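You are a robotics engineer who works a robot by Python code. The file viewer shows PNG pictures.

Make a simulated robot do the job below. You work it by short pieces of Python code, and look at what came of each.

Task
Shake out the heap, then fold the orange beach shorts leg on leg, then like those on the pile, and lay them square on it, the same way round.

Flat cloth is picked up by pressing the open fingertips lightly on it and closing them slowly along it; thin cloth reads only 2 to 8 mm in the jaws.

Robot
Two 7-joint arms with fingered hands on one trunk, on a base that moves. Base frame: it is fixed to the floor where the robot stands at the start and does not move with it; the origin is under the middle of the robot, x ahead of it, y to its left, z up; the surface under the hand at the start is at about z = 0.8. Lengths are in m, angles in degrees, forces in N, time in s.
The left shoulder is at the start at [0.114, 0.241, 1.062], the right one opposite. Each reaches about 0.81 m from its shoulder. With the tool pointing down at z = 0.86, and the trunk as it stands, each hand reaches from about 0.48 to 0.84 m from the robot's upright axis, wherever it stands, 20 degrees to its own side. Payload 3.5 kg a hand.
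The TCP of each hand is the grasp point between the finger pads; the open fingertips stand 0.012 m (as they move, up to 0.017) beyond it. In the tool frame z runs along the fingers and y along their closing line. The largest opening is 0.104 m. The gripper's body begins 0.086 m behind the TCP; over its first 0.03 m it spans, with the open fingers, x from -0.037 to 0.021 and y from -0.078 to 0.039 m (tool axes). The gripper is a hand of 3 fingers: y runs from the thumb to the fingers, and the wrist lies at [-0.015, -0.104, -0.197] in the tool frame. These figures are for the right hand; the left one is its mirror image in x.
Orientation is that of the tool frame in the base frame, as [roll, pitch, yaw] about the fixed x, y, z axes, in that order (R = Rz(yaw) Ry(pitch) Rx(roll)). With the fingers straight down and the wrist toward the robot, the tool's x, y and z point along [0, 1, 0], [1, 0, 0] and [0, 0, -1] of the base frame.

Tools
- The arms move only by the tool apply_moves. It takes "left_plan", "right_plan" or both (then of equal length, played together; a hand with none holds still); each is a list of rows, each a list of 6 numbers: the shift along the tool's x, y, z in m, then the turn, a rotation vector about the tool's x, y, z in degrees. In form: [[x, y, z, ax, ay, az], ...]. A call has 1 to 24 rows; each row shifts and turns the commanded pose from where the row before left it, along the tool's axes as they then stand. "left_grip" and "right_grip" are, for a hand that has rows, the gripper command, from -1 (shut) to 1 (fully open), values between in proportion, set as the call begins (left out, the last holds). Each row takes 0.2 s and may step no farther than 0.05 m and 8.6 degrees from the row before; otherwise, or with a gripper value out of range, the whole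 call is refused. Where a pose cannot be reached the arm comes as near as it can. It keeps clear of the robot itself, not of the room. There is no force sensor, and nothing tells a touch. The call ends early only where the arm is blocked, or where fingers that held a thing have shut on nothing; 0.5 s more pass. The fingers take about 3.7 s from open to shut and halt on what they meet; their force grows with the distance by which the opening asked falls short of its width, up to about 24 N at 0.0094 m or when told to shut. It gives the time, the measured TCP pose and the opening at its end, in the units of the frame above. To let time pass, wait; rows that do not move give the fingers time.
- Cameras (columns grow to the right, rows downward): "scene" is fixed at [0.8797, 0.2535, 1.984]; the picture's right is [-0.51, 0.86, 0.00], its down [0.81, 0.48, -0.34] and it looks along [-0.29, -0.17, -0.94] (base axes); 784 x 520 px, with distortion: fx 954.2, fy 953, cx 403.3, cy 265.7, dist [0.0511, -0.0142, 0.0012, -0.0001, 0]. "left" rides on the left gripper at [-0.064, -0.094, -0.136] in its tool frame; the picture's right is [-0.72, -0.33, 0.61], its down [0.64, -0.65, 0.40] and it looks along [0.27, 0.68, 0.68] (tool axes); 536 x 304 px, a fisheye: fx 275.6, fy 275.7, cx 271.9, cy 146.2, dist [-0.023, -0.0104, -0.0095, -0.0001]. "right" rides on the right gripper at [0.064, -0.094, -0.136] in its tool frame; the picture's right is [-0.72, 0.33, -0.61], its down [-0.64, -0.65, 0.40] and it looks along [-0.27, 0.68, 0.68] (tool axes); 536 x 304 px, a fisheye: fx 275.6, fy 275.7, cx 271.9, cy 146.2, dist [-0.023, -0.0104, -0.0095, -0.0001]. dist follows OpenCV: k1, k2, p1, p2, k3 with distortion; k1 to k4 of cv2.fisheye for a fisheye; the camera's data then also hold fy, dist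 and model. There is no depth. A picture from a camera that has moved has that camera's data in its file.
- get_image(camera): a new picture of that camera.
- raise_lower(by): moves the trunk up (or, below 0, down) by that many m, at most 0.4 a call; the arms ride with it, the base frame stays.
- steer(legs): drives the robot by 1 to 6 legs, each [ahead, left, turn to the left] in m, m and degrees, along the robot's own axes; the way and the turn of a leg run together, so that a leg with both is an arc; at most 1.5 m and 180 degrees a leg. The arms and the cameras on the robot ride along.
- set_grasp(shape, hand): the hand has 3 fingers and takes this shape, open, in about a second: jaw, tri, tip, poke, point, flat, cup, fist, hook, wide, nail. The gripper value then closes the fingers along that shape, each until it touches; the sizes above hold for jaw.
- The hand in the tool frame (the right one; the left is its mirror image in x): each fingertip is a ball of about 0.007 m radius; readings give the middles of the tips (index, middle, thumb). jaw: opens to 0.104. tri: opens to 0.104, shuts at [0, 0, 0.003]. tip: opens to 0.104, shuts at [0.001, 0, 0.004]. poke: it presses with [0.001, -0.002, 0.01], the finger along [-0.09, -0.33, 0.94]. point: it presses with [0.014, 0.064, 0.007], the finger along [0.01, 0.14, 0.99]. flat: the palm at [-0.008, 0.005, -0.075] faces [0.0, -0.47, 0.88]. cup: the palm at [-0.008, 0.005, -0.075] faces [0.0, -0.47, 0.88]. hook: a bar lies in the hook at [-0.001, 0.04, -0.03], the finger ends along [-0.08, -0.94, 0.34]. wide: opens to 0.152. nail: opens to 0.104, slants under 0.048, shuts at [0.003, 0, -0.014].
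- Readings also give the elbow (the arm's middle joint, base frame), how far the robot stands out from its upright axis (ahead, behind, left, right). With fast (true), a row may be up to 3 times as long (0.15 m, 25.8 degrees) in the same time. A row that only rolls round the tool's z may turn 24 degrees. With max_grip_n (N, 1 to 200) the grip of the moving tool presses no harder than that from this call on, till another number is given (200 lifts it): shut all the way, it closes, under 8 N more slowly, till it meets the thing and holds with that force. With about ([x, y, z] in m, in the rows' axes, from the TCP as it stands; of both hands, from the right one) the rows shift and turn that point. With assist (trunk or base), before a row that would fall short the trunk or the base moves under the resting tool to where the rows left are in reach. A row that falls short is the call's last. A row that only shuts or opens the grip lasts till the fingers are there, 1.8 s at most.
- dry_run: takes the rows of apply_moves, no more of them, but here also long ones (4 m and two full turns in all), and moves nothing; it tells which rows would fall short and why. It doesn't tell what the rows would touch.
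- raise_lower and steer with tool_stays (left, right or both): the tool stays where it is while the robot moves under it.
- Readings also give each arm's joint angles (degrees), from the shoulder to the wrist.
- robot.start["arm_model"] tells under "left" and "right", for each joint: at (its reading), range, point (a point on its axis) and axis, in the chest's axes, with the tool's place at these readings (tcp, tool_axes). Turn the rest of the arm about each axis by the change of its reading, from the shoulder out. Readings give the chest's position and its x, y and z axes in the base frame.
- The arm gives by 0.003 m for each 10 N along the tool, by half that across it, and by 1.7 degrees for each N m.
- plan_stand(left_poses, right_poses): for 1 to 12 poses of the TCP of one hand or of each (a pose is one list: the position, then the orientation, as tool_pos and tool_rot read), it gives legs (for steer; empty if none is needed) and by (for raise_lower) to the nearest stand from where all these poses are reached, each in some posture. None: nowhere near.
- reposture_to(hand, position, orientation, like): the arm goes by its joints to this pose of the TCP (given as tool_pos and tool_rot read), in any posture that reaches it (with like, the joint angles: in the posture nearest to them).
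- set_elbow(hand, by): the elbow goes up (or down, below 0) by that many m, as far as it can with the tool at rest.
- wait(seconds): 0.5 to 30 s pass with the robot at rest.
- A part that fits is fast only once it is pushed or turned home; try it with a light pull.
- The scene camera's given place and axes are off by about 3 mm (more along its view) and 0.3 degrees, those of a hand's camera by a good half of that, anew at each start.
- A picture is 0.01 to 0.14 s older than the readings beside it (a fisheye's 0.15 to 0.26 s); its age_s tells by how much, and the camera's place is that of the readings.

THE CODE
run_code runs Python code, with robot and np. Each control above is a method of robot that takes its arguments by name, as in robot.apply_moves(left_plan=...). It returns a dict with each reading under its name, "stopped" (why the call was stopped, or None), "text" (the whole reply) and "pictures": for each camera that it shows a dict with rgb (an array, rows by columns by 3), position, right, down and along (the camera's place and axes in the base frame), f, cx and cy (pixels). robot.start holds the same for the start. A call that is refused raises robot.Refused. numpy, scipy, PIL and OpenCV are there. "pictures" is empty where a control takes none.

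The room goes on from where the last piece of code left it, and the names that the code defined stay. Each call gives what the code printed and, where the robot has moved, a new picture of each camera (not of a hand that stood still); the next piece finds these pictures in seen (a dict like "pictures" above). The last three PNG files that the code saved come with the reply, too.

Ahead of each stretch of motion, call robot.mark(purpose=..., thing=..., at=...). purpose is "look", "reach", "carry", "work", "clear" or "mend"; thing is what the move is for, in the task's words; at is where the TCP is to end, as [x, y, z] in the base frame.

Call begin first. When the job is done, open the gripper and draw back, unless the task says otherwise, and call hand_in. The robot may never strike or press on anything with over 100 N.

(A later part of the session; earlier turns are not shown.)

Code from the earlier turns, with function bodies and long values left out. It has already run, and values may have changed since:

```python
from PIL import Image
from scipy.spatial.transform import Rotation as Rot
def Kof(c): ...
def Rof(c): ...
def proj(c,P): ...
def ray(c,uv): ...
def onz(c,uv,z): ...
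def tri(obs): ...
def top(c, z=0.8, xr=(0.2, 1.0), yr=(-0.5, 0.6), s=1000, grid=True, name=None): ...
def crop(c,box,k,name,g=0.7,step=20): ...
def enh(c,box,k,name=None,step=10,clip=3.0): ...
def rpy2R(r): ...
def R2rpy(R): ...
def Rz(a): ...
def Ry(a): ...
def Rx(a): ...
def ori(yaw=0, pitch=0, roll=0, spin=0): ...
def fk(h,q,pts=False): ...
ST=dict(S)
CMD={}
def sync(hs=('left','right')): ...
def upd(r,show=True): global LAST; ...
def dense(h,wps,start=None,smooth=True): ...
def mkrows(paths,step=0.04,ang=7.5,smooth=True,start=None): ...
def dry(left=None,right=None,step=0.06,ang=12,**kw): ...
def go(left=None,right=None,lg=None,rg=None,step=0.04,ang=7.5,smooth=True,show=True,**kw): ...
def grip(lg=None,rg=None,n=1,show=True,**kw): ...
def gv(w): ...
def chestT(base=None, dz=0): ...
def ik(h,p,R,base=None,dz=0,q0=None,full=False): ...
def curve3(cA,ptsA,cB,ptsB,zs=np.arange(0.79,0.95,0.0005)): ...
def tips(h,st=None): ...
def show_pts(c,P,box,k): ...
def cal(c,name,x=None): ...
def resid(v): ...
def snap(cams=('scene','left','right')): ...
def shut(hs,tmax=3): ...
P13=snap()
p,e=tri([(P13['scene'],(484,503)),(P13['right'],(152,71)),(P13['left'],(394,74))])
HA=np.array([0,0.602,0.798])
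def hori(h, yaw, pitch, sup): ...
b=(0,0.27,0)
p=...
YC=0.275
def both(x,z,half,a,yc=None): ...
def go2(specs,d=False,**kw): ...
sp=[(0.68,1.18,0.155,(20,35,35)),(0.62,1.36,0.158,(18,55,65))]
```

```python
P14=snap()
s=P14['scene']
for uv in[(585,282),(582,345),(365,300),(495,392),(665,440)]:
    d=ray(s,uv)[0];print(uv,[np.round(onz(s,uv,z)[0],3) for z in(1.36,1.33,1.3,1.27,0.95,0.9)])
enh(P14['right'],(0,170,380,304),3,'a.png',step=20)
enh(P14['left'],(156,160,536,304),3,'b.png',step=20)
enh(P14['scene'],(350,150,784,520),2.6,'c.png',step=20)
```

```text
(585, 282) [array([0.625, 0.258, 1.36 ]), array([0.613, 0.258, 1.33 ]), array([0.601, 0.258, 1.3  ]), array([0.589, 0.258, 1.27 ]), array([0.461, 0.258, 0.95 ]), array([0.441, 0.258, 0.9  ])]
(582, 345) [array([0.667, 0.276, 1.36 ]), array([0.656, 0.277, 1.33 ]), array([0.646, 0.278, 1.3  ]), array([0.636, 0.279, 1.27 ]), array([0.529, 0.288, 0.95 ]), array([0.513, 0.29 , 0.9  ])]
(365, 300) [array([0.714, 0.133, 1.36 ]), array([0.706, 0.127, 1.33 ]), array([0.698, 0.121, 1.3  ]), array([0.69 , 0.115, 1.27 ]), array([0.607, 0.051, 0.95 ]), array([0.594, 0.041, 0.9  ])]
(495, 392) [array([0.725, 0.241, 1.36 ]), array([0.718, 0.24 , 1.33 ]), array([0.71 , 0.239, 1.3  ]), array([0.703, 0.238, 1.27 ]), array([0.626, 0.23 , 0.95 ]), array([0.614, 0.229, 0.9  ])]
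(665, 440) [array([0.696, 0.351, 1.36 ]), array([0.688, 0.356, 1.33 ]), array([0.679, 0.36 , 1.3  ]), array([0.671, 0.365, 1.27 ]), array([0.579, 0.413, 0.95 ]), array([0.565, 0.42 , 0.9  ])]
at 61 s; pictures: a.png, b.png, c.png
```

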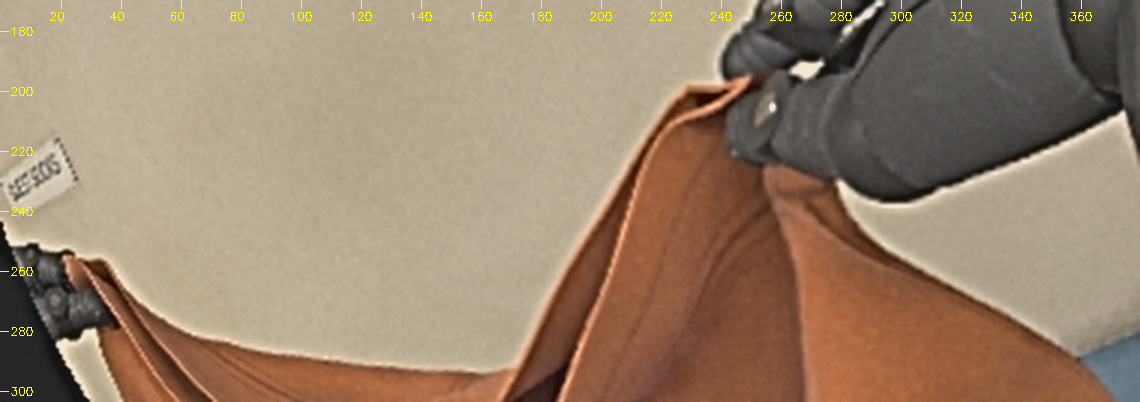

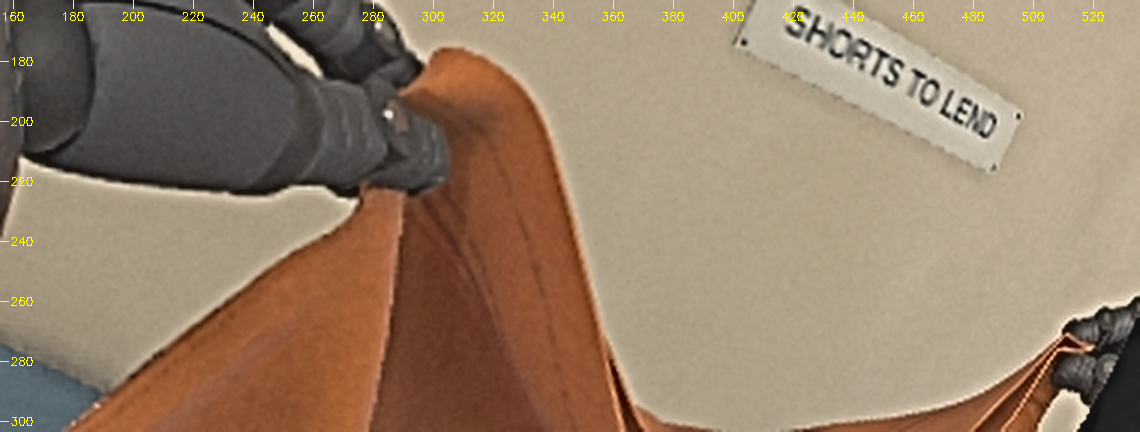

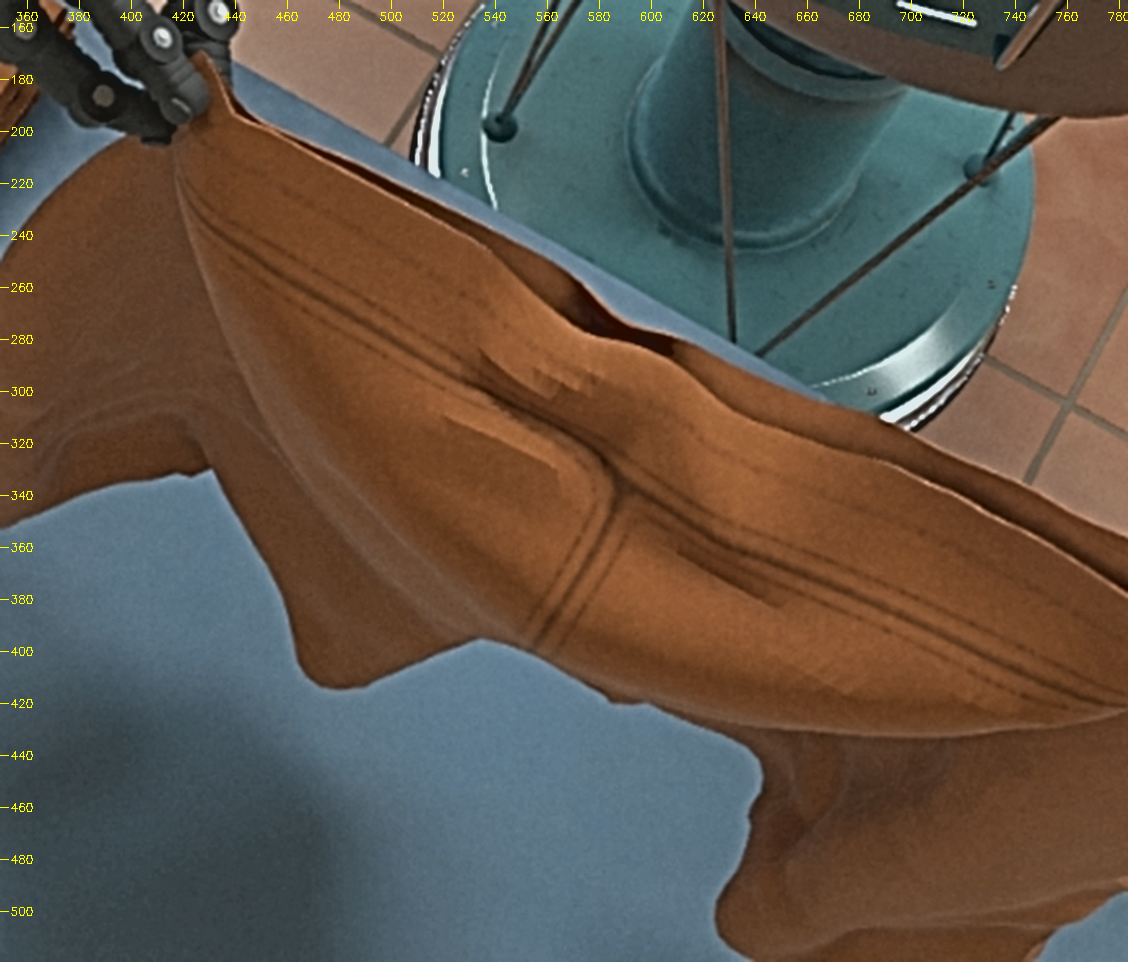

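```python
def rows_exact(h,poses):
    p,R=CMD[h];rows=[]
    for p2,R2 in poses:
        p2=np.array(p2,float);rows.append([float(v) for v in np.r_[R.T@(p2-p),Rot.from_matrix(R.T@R2).as_rotvec(degrees=True)]]);p,R=p2,R2
    return rows,(p,R)
A=(18,55,65)
seq=[(0.61,1.39,0.164),(0.58,1.43,0.167),(0.58,1.43,0.167),(0.65,1.34,0.167),(0.65,1.34,0.167),(0.58,1.43,0.167),(0.58,1.43,0.167),(0.65,1.34,0.167),(0.65,1.34,0.167),(0.58,1.43,0.167),(0.58,1.43,0.167),(0.62,1.35,0.167),(0.61,1.35,0.167)]
Lr,Le=rows_exact('left',[both(x,z,hf,A)[0] for x,z,hf in seq]);Rr,Re=rows_exact('right',[both(x,z,hf,A)[1] for x,z,hf in seq])
print(robot.dry_run(left_plan=Lr,right_plan=Rr)['text'])
robot.mark(purpose='work',thing='shake out the heap',at=[0.61,YC-0.167,1.35])
upd(robot.apply_moves(left_plan=Lr,right_plan=Rr,fast=True));CMD['left']=Le;CMD['right']=Re
```

```text
every row is in reach
left fingertips at the last pose, as now bent (base frame): [[0.617, 0.439, 1.358], [0.614, 0.444, 1.338], [0.607, 0.434, 1.348]]
right fingertips at the last pose, as now bent (base frame): [[0.612, 0.113, 1.355], [0.615, 0.106, 1.338], [0.605, 0.116, 1.344]]
t 68.0 stopped None base [-0.0028, 0.269, -0.1] chest [0.0954, 0.2721, 1.0673]
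  left [0.6091, 0.4424, 1.3509] [121.9, 64.9, 67.3] w 0.0 q [127.4, 49.7, -60.8, 101.8, 57.0, -58.0, 108.1] el [0.308, 0.726, 1.155]
  right [0.6093, 0.1084, 1.3512] [122.2, -64.9, 112.3] w 0.0 q [137.1, 51.2, -74.2, 101.8, 59.0, -52.6, 113.7] el [0.289, -0.186, 1.18]
at 68 s; pictures: scene, right, left
```

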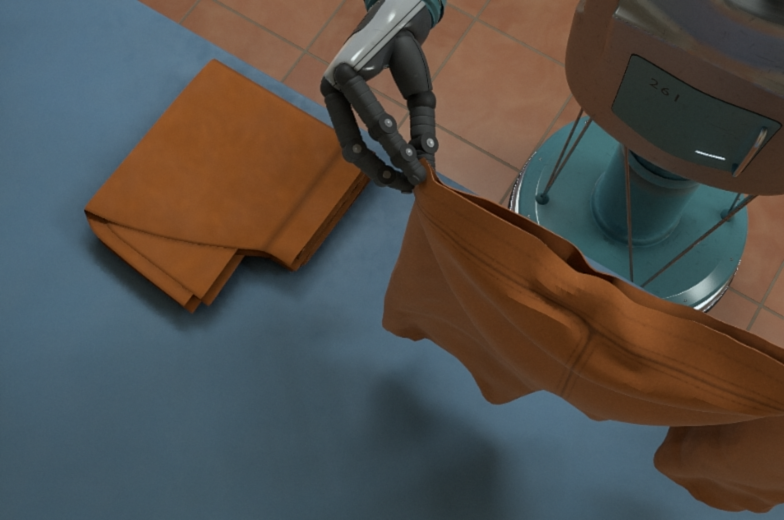

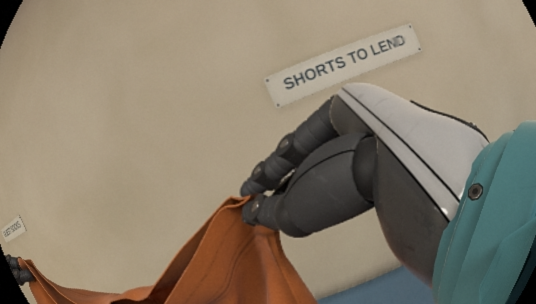

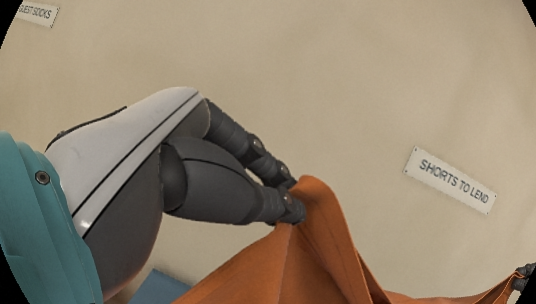

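```python
H=0.171
sp1=[(0.40,1.325,H,(42,55,68))]
sp2=[(0.48,1.245,H,(30,48,66)),(0.63,1.10,H,(14,34,60)),(0.76,0.96,H,(4,24,52)),(0.845,0.85,H,(0,18,45))]
go2(sp1+sp2,d=True)
q=ST['right_joint angles']
for s_ in sp1+sp2: q=ik('right',*both(*s_)[1],None,0,q)
```

```text
15 rows: every row is in reach
left fingertips at the last pose, as now bent (base frame): [[0.856, 0.444, 0.851], [0.841, 0.453, 0.839], [0.842, 0.439, 0.846]]
right fingertips at the last pose, as now bent (base frame): [[0.85, 0.109, 0.85], [0.842, 0.096, 0.839], [0.838, 0.11, 0.844]]
right [0.4  0.1  1.32] err 0.000 0.0 q [117.  72. -35. 127.  95. -54. 102.] el [ 0.21 -0.25  1.11] wr [ 0.26 -0.07  1.32]
right [0.48 0.1  1.25] err 0.000 0.0 q [106.  69. -38. 132.  74. -60. 109.] el [ 0.24 -0.24  1.09] wr [ 0.31 -0.04  1.26]
right [0.63 0.1  1.1 ] err 0.000 0.0 q [ 95.  53. -53. 119.  45. -69. 109.] el [ 0.31 -0.2   1.04] wr [0.44 0.02 1.18]
right [0.76 0.1  0.96] err 0.000 0.0 q [ 87.  34. -59.  87.  32. -63.  97.] el [ 0.37 -0.12  0.99] wr [0.58 0.05 1.08]
right [0.84 0.1  0.85] err 0.000 0.0 q [ 89.  13. -61.  40.  34. -43.  79.] el [ 0.41 -0.01  0.99] wr [0.67 0.07 0.99]
at 71 s; pictures: scene
```

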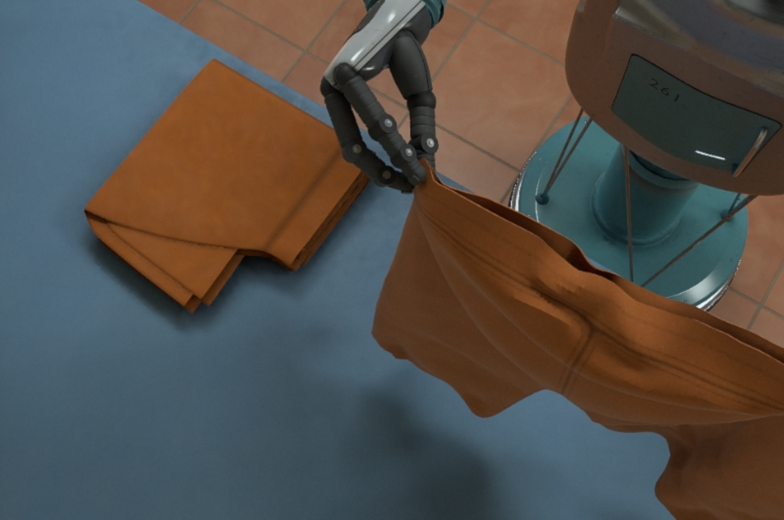

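```python
robot.mark(purpose='work',thing='lay the orange beach shorts out flat',at=[0.845,YC-H,0.85])
go2([(0.39,1.325,H,(42,55,68)),(0.48,1.245,H,(30,48,66)),(0.63,1.10,H,(14,34,60))],step=0.028,smooth='p')
```

```text
t 76.7 stopped None base [-0.0028, 0.269, -0.1] chest [0.0955, 0.2721, 1.0672]
  left [0.6296, 0.4465, 1.1003] [161.1, 55.0, 105.0] w 0.0 q [108.4, 58.4, -70.2, 119.4, 47.7, -61.3, 115.2] el [0.295, 0.755, 1.081]
  right [0.6299, 0.1039, 1.1002] [161.4, -55.2, 75.0] w 0.0 q [119.5, 58.7, -83.8, 119.2, 48.0, -56.7, 120.8] el [0.289, -0.211, 1.109]
at 77 s; pictures: scene, right, left
```

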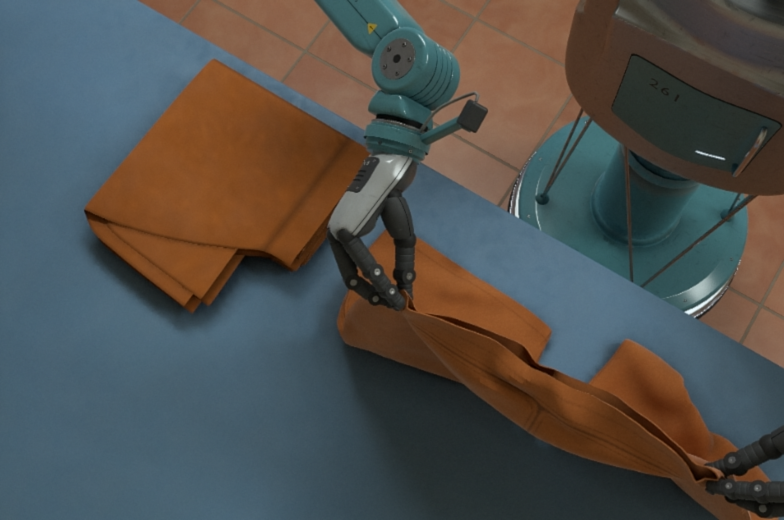

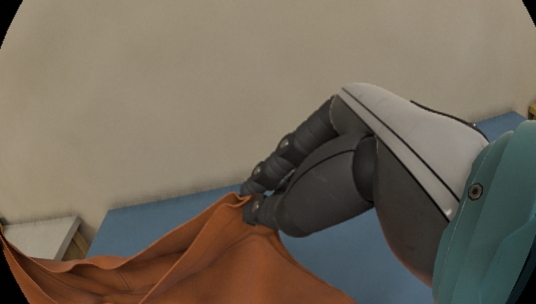

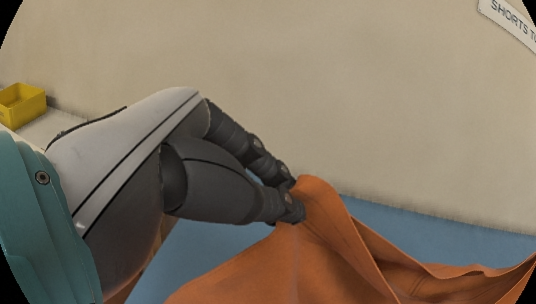

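```python
go2([(0.76,0.99,H,(4,26,54)),(0.85,0.90,H,(0,22,48))],step=0.028,smooth='p')
P15=snap()
top(P15['scene'],z=0.805,xr=(0.3,0.95),yr=(-0.15,0.65),s=1300,name='a.png')
```

```text
t 80.0 stopped None base [-0.0029, 0.269, -0.1] chest [0.0952, 0.2721, 1.0675]
  left [0.8493, 0.4466, 0.9002] [168.8, 39.6, 119.6] w 0.0 q [98.5, 19.6, -82.6, 47.5, 43.7, -40.1, 94.0] el [0.407, 0.587, 1.031]
  right [0.8493, 0.1045, 0.9013] [168.8, -39.7, 60.2] w 0.0 q [103.0, 18.7, -94.0, 47.1, 49.2, -37.3, 99.7] el [0.409, -0.038, 1.048]
at 80 s; pictures: scene, right, left, a.png
```

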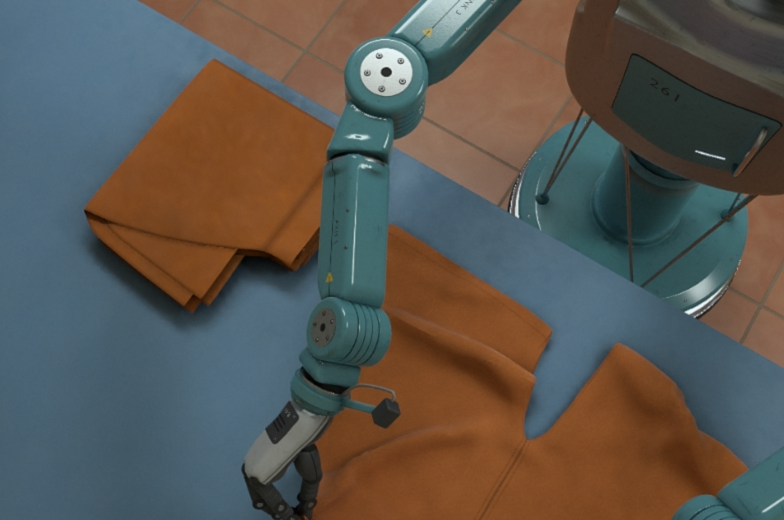

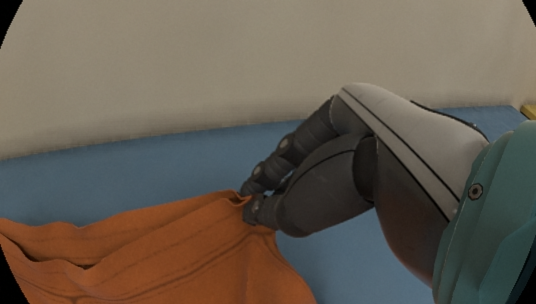

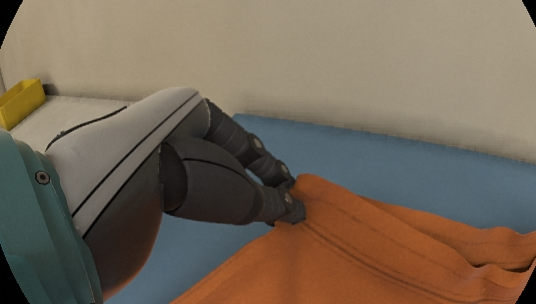

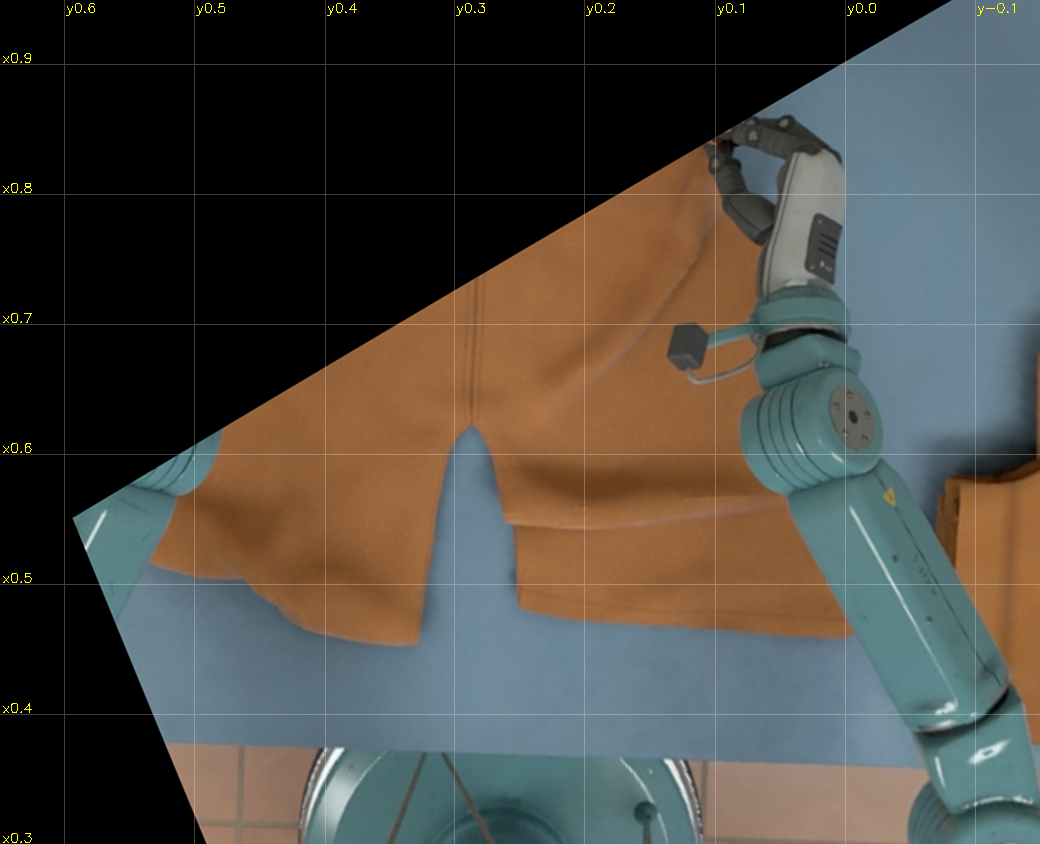

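```python
enh(P15['scene'],(380,210,784,520),3,'a.png',step=20)
enh(P15['scene'],(560,320,770,520),5,'b.png',step=20)
```

```text
at 80 s; pictures: a.png, b.png
```

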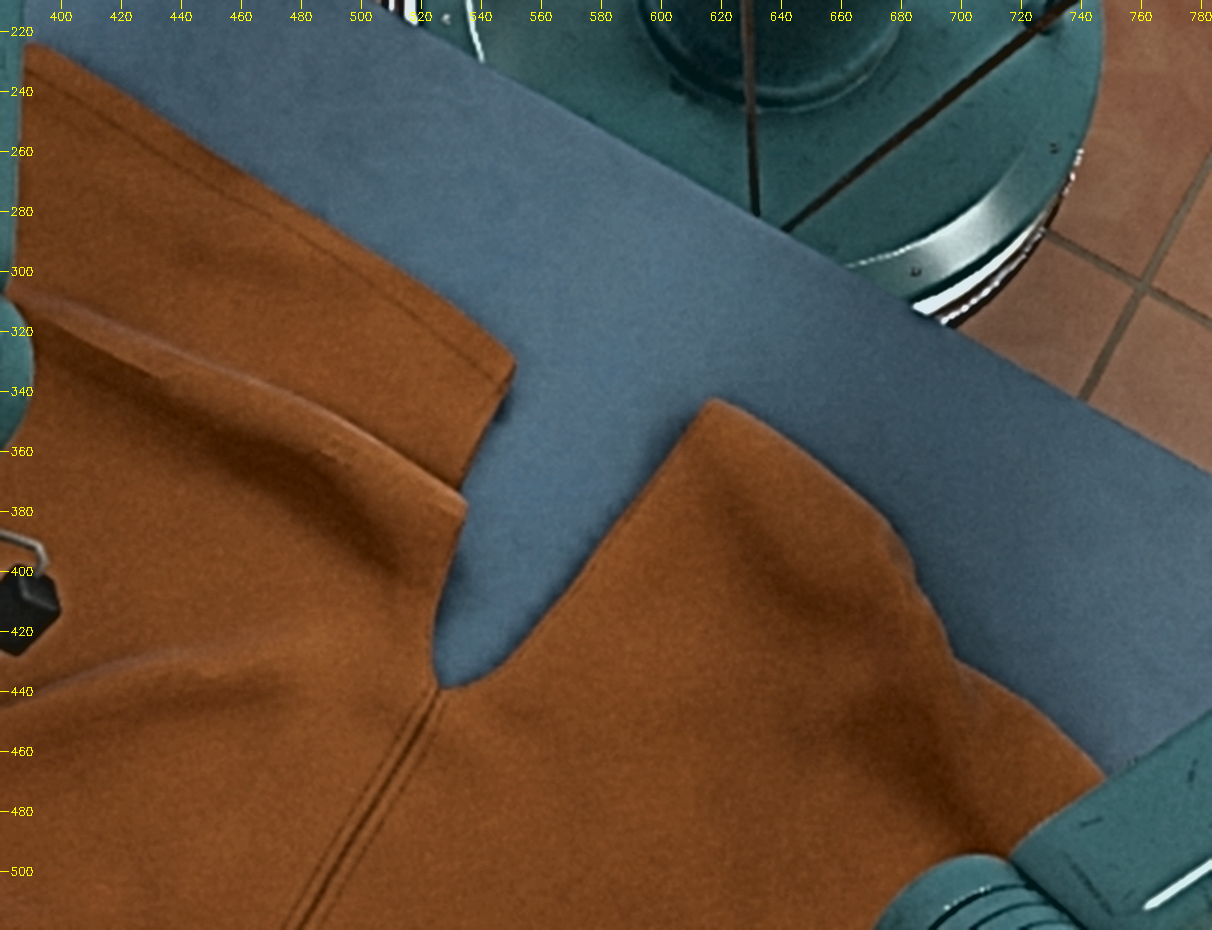

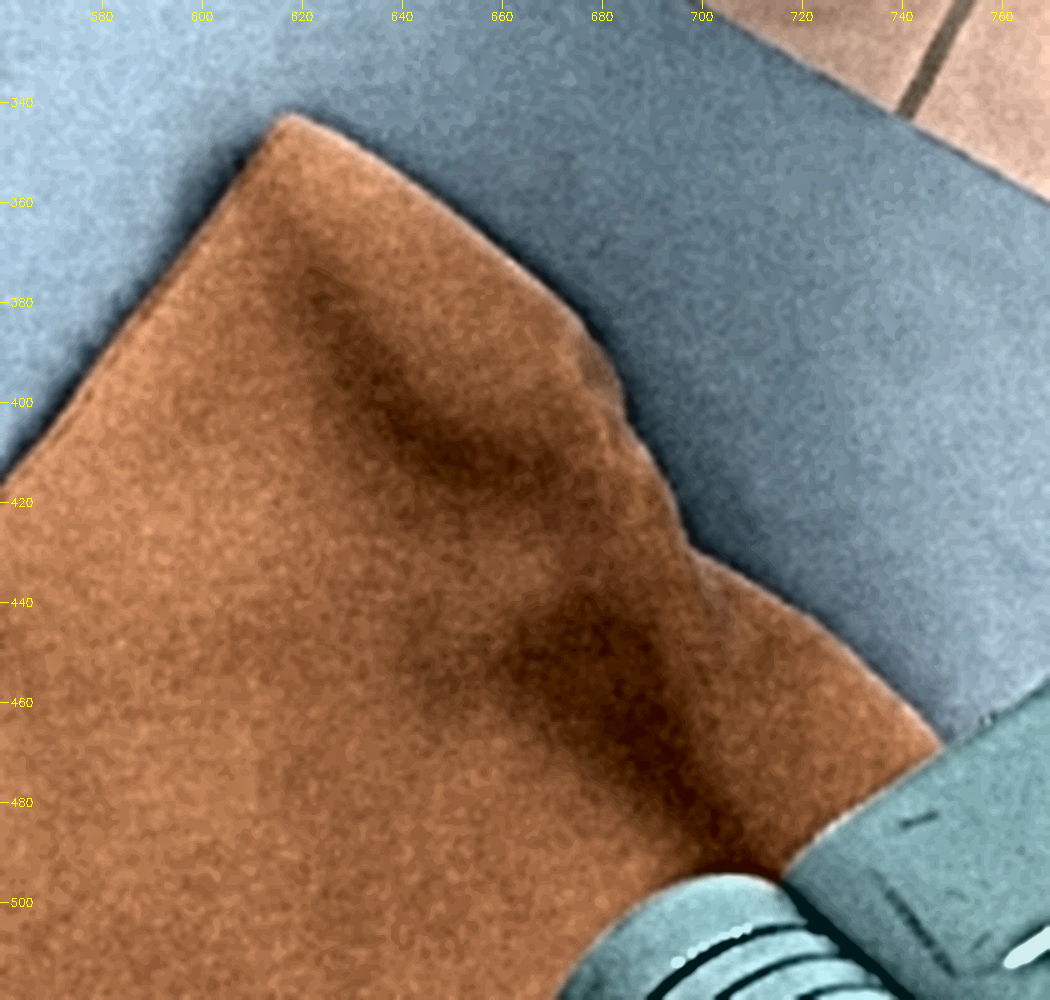

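```python
sp=[(0.70,1.10,H,(10,34,58)),(0.52,1.25,H,(28,48,66)),(0.44,1.27,H,(38,52,68))]
go2(sp+[(0.44,1.17,H,(38,42,64))],d=True)
robot.mark(purpose='mend',thing='lay the orange beach shorts flat: free the tucked hem',at=[0.30,YC-H,1.27])
ok=go2(sp,step=0.04,smooth='p')
if ok:
    r=upd(robot.steer(legs=[[-0.14,0,0]]));sync()
```

```text
12 rows: every row is in reach
left fingertips at the last pose, as now bent (base frame): [[0.447, 0.44, 1.176], [0.441, 0.449, 1.158], [0.434, 0.44, 1.168]]
right fingertips at the last pose, as now bent (base frame): [[0.441, 0.11, 1.174], [0.443, 0.101, 1.157], [0.431, 0.107, 1.164]]
t 83.8 stopped None base [-0.0028, 0.269, -0.1] chest [0.0956, 0.2721, 1.0675]
  left [0.4389, 0.4461, 1.2698] [129.7, 67.9, 54.5] w 0.0 q [118.9, 79.4, -50.1, 131.7, 89.3, -45.2, 102.8] el [0.186, 0.805, 1.098]
  right [0.4391, 0.1039, 1.2702] [129.5, -68.0, 125.6] w 0.0 q [133.6, 79.8, -66.1, 132.1, 88.6, -42.2, 105.0] el [0.178, -0.261, 1.11]
t 85.5 stopped None base [-0.1355, 0.2711, -0.3] chest [-0.0441, 0.2722, 1.0675]
  left [0.2999, 0.4457, 1.2703] [129.7, 67.9, 54.4] w 0.0 q [118.9, 79.3, -50.1, 131.5, 89.4, -45.2, 102.7] el [0.048, 0.805, 1.098]
  right [0.2999, 0.1033, 1.2709] [129.7, -68.1, 125.4] w 0.0 q [133.6, 79.7, -66.1, 131.8, 88.8, -42.3, 104.8] el [0.039, -0.261, 1.11]
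at 86 s; pictures: scene, right, left
```

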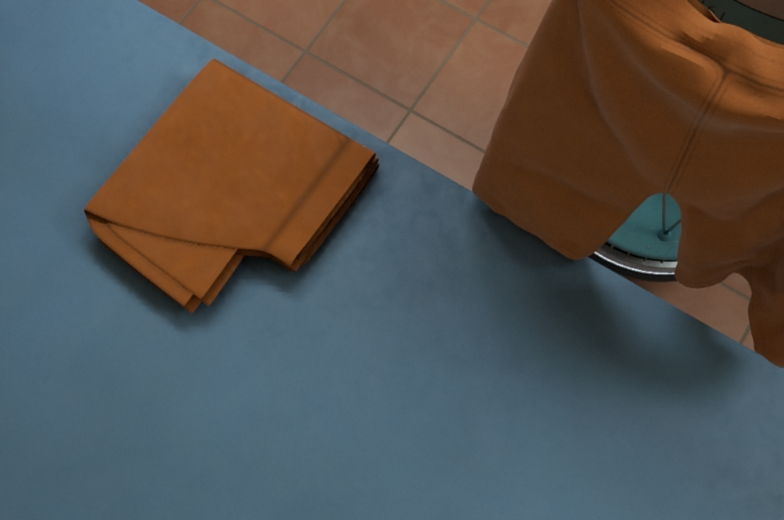

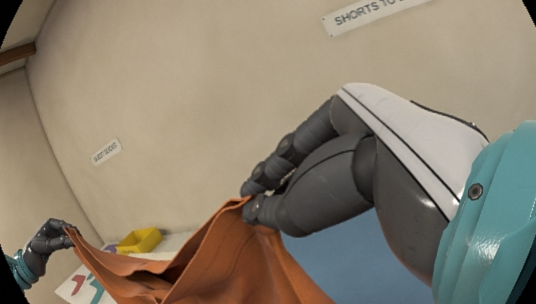

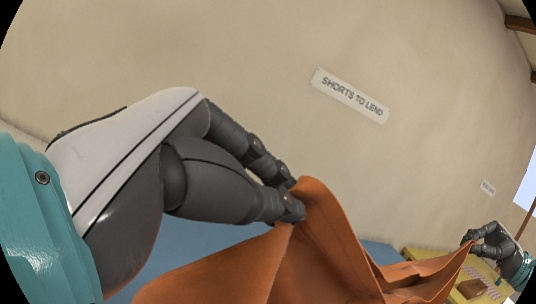

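```python
P16=snap(('scene',))
enh(P16['scene'],(440,100,784,400),3.3,'a.png',step=20)
```

```text
at 89 s; pictures: a.png
```

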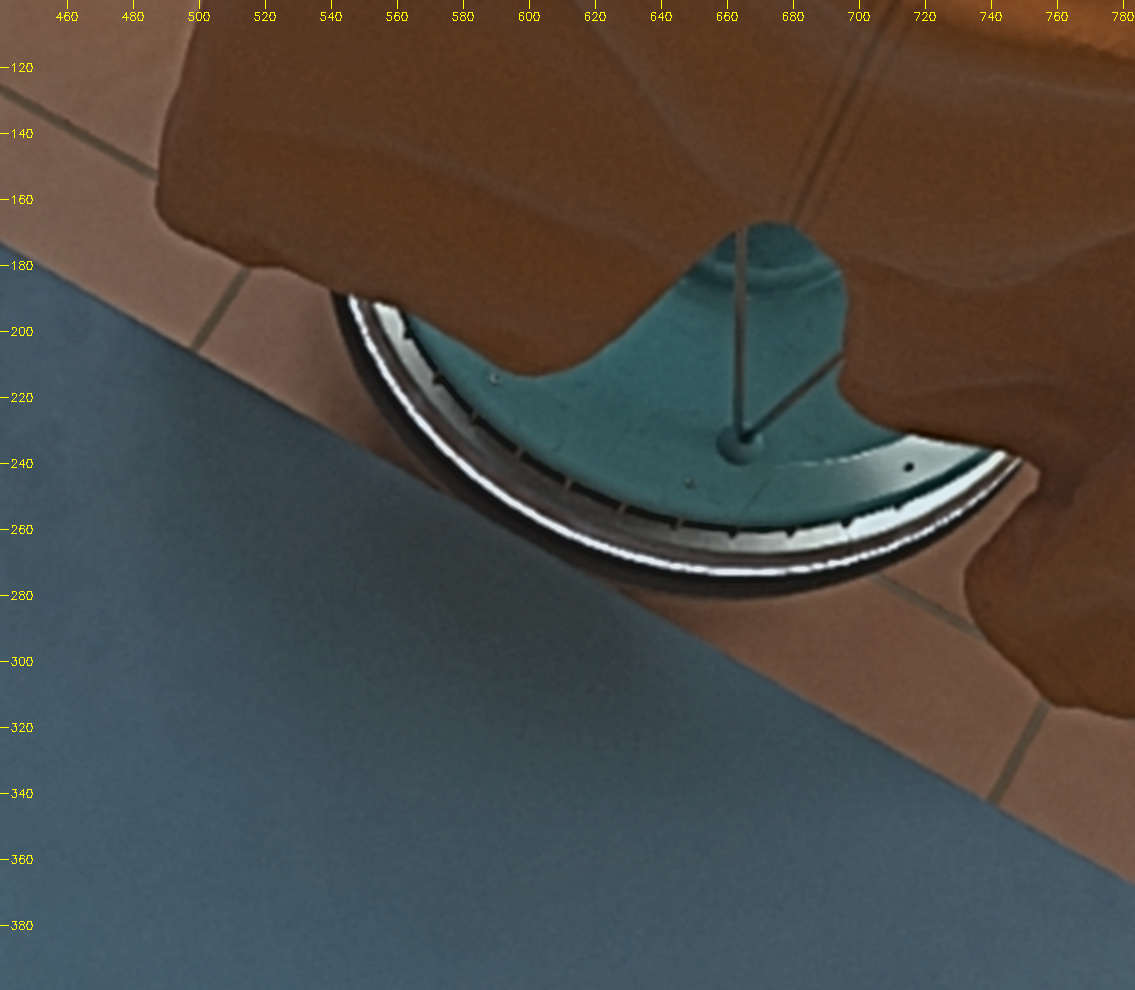

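```python
sp=[(0.32,1.16,H,(36,40,62)),(0.42,1.04,H,(22,28,56)),(0.57,0.94,H,(8,20,50)),(0.69,0.885,H,(0,18,45))]
go2(sp,d=True)
robot.mark(purpose='work',thing='lay the orange beach shorts out flat over the table edge',at=[0.88,YC-H,0.83])
ok=go2(sp,step=0.03,smooth='p')
```

```text
10 rows: every row is in reach
left fingertips at the last pose, as now bent (base frame): [[0.701, 0.443, 0.885], [0.686, 0.453, 0.875], [0.687, 0.439, 0.881]]
right fingertips at the last pose, as now bent (base frame): [[0.696, 0.109, 0.885], [0.688, 0.096, 0.874], [0.683, 0.109, 0.879]]
t 96.7 stopped None base [-0.1353, 0.2694, -0.0] chest [-0.0443, 0.2721, 1.0673]
  left [0.6901, 0.4473, 0.8842] [171.7, 35.3, 119.9] w 0.0 q [97.2, 22.1, -80.8, 53.1, 44.5, -45.5, 90.5] el [0.264, 0.599, 1.026]
  right [0.69, 0.1034, 0.8855] [171.4, -35.3, 60.2] w 0.0 q [102.9, 21.1, -93.9, 52.6, 50.7, -41.7, 96.6] el [0.266, -0.051, 1.048]
at 97 s; pictures: scene, right, left
```

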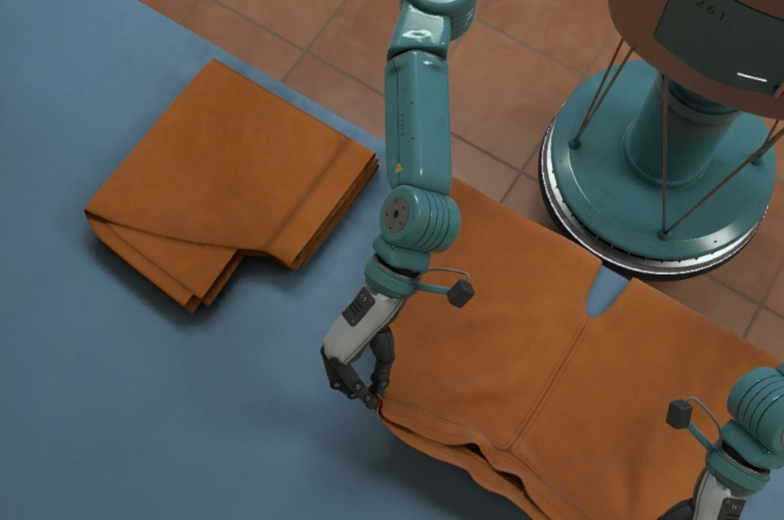

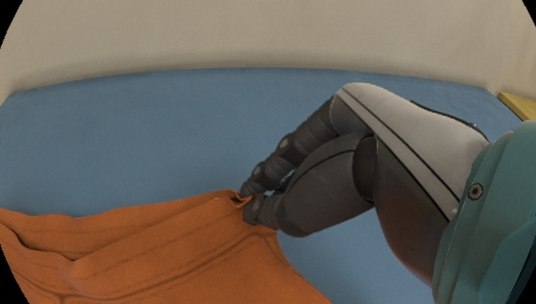

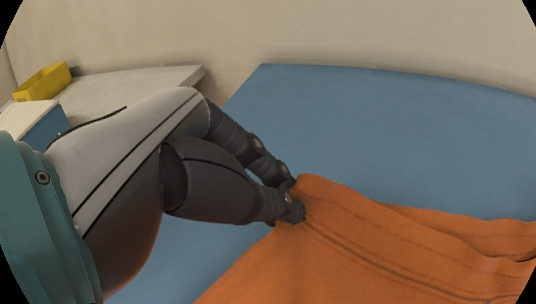

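```python
P17=snap()
top(P17['scene'],z=0.81,xr=(0.3,0.95),yr=(-0.15,0.65),s=1300,name='a.png')
r=upd(robot.steer(legs=[[0.18,0,0]]));sync()
P18=snap()
top(P18['scene'],z=0.805,xr=(0.3,0.95),yr=(-0.15,0.65),s=1300,name='b.png')
```

```text
t 101.5 stopped None base [0.0417, 0.273, 0.0] chest [0.1362, 0.2717, 1.0672]
  left [0.8708, 0.4462, 0.8845] [171.7, 35.3, 119.9] w 0.0 q [97.3, 22.0, -80.8, 53.1, 44.5, -45.5, 90.5] el [0.444, 0.598, 1.026]
  right [0.8706, 0.103, 0.8851] [171.4, -35.3, 60.2] w 0.0 q [102.9, 21.1, -93.9, 52.6, 50.7, -41.7, 96.6] el [0.446, -0.051, 1.048]
at 102 s; pictures: scene, right, left, a.png, b.png
```

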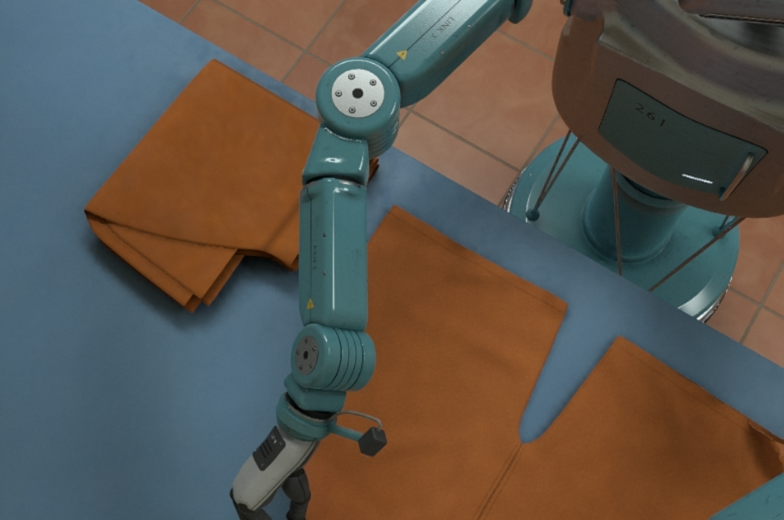

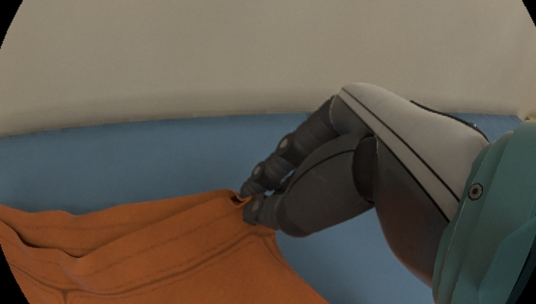

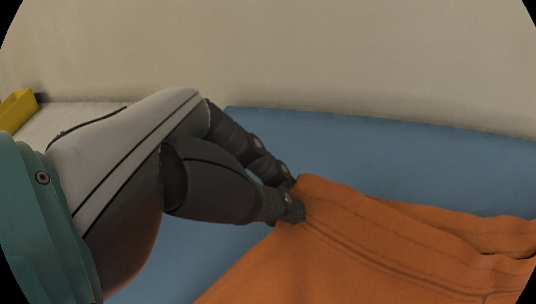

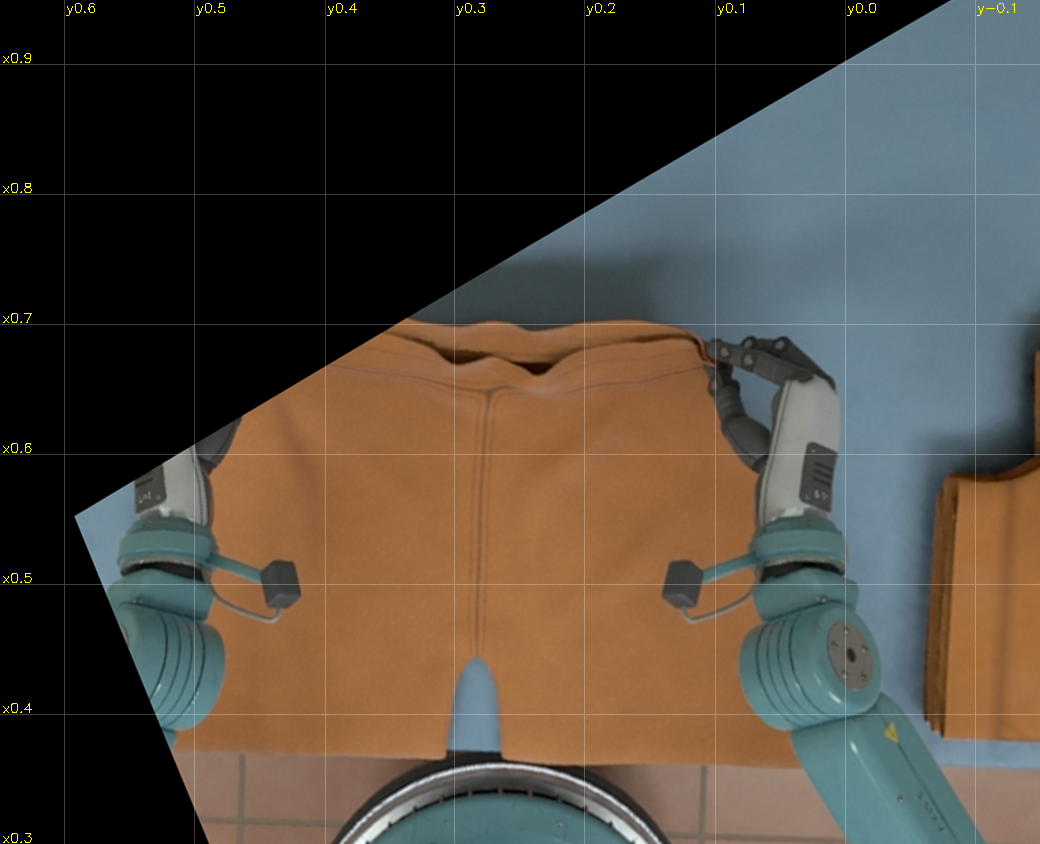

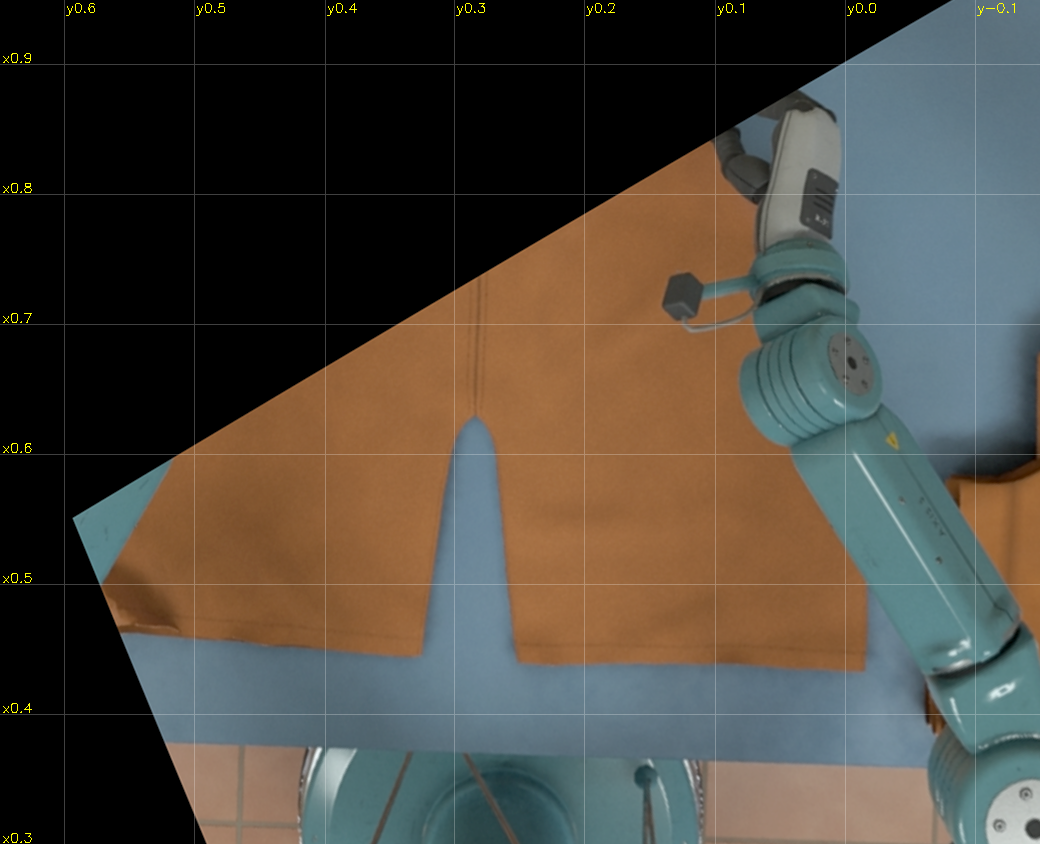

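```python
robot.mark(purpose='work',thing='lay the waistband down',at=[0.882,YC-0.175,0.827])
go2([(0.882,0.827,0.175,(-4,18,42))],step=0.02)
robot.mark(purpose='clear',thing='orange beach shorts',at=[0.80,0.05,0.95])
grip(lg=gv(0.05),rg=gv(0.05))
P19=snap()
```

```text
t 103.3 stopped None base [0.0414, 0.2693, -0.0] chest [0.1365, 0.2718, 1.0673]
  left [0.8809, 0.4497, 0.827] [170.3, 33.5, 121.3] w 0.0 q [92.4, 16.6, -81.3, 43.2, 38.3, -40.3, 92.9] el [0.447, 0.57, 1.0]
  right [0.8823, 0.1005, 0.8271] [170.3, -33.0, 58.7] w 0.0 q [97.0, 14.5, -94.1, 40.5, 46.4, -37.2, 97.1] el [0.451, -0.017, 1.017]
t 104.5 stopped None base [0.0414, 0.2693, -0.0] chest [0.1365, 0.2717, 1.0673]
  left [0.8808, 0.4502, 0.827] [170.3, 33.4, 121.4] w 0.0499 q [92.4, 16.6, -81.3, 43.2, 38.4, -40.4, 92.9] el [0.447, 0.571, 1.0]
  right [0.8824, 0.0998, 0.8273] [170.3, -33.0, 58.6] w 0.0496 q [97.0, 14.5, -94.1, 40.5, 46.3, -37.3, 97.1] el [0.451, -0.017, 1.017]
at 105 s; pictures: scene, right, left
```

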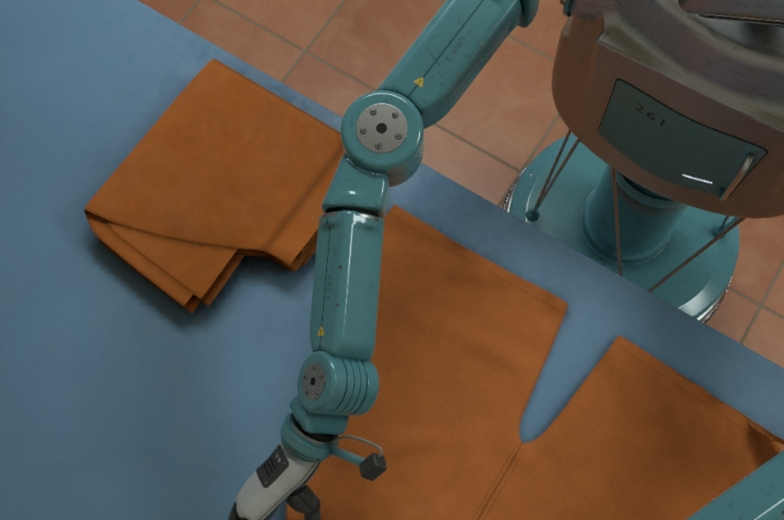

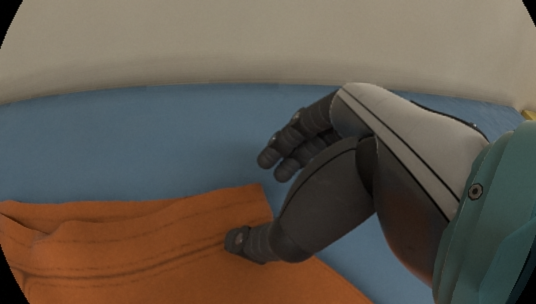

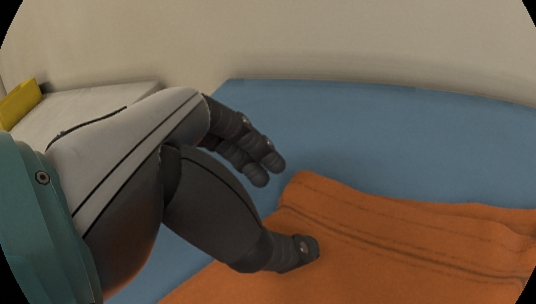

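```python
enh(P19['scene'],(684,385,784,495),9,'a.png')
a=top(P19['left'],z=0.806,xr=(0.7,1.0),yr=(0.0,0.6),s=1700)
b=top(P19['right'],z=0.806,xr=(0.7,1.0),yr=(0.0,0.6),s=1700)
Image.fromarray(np.vstack([a,b])).save('b.png')
```

```text
at 105 s; pictures: a.png, b.png
```

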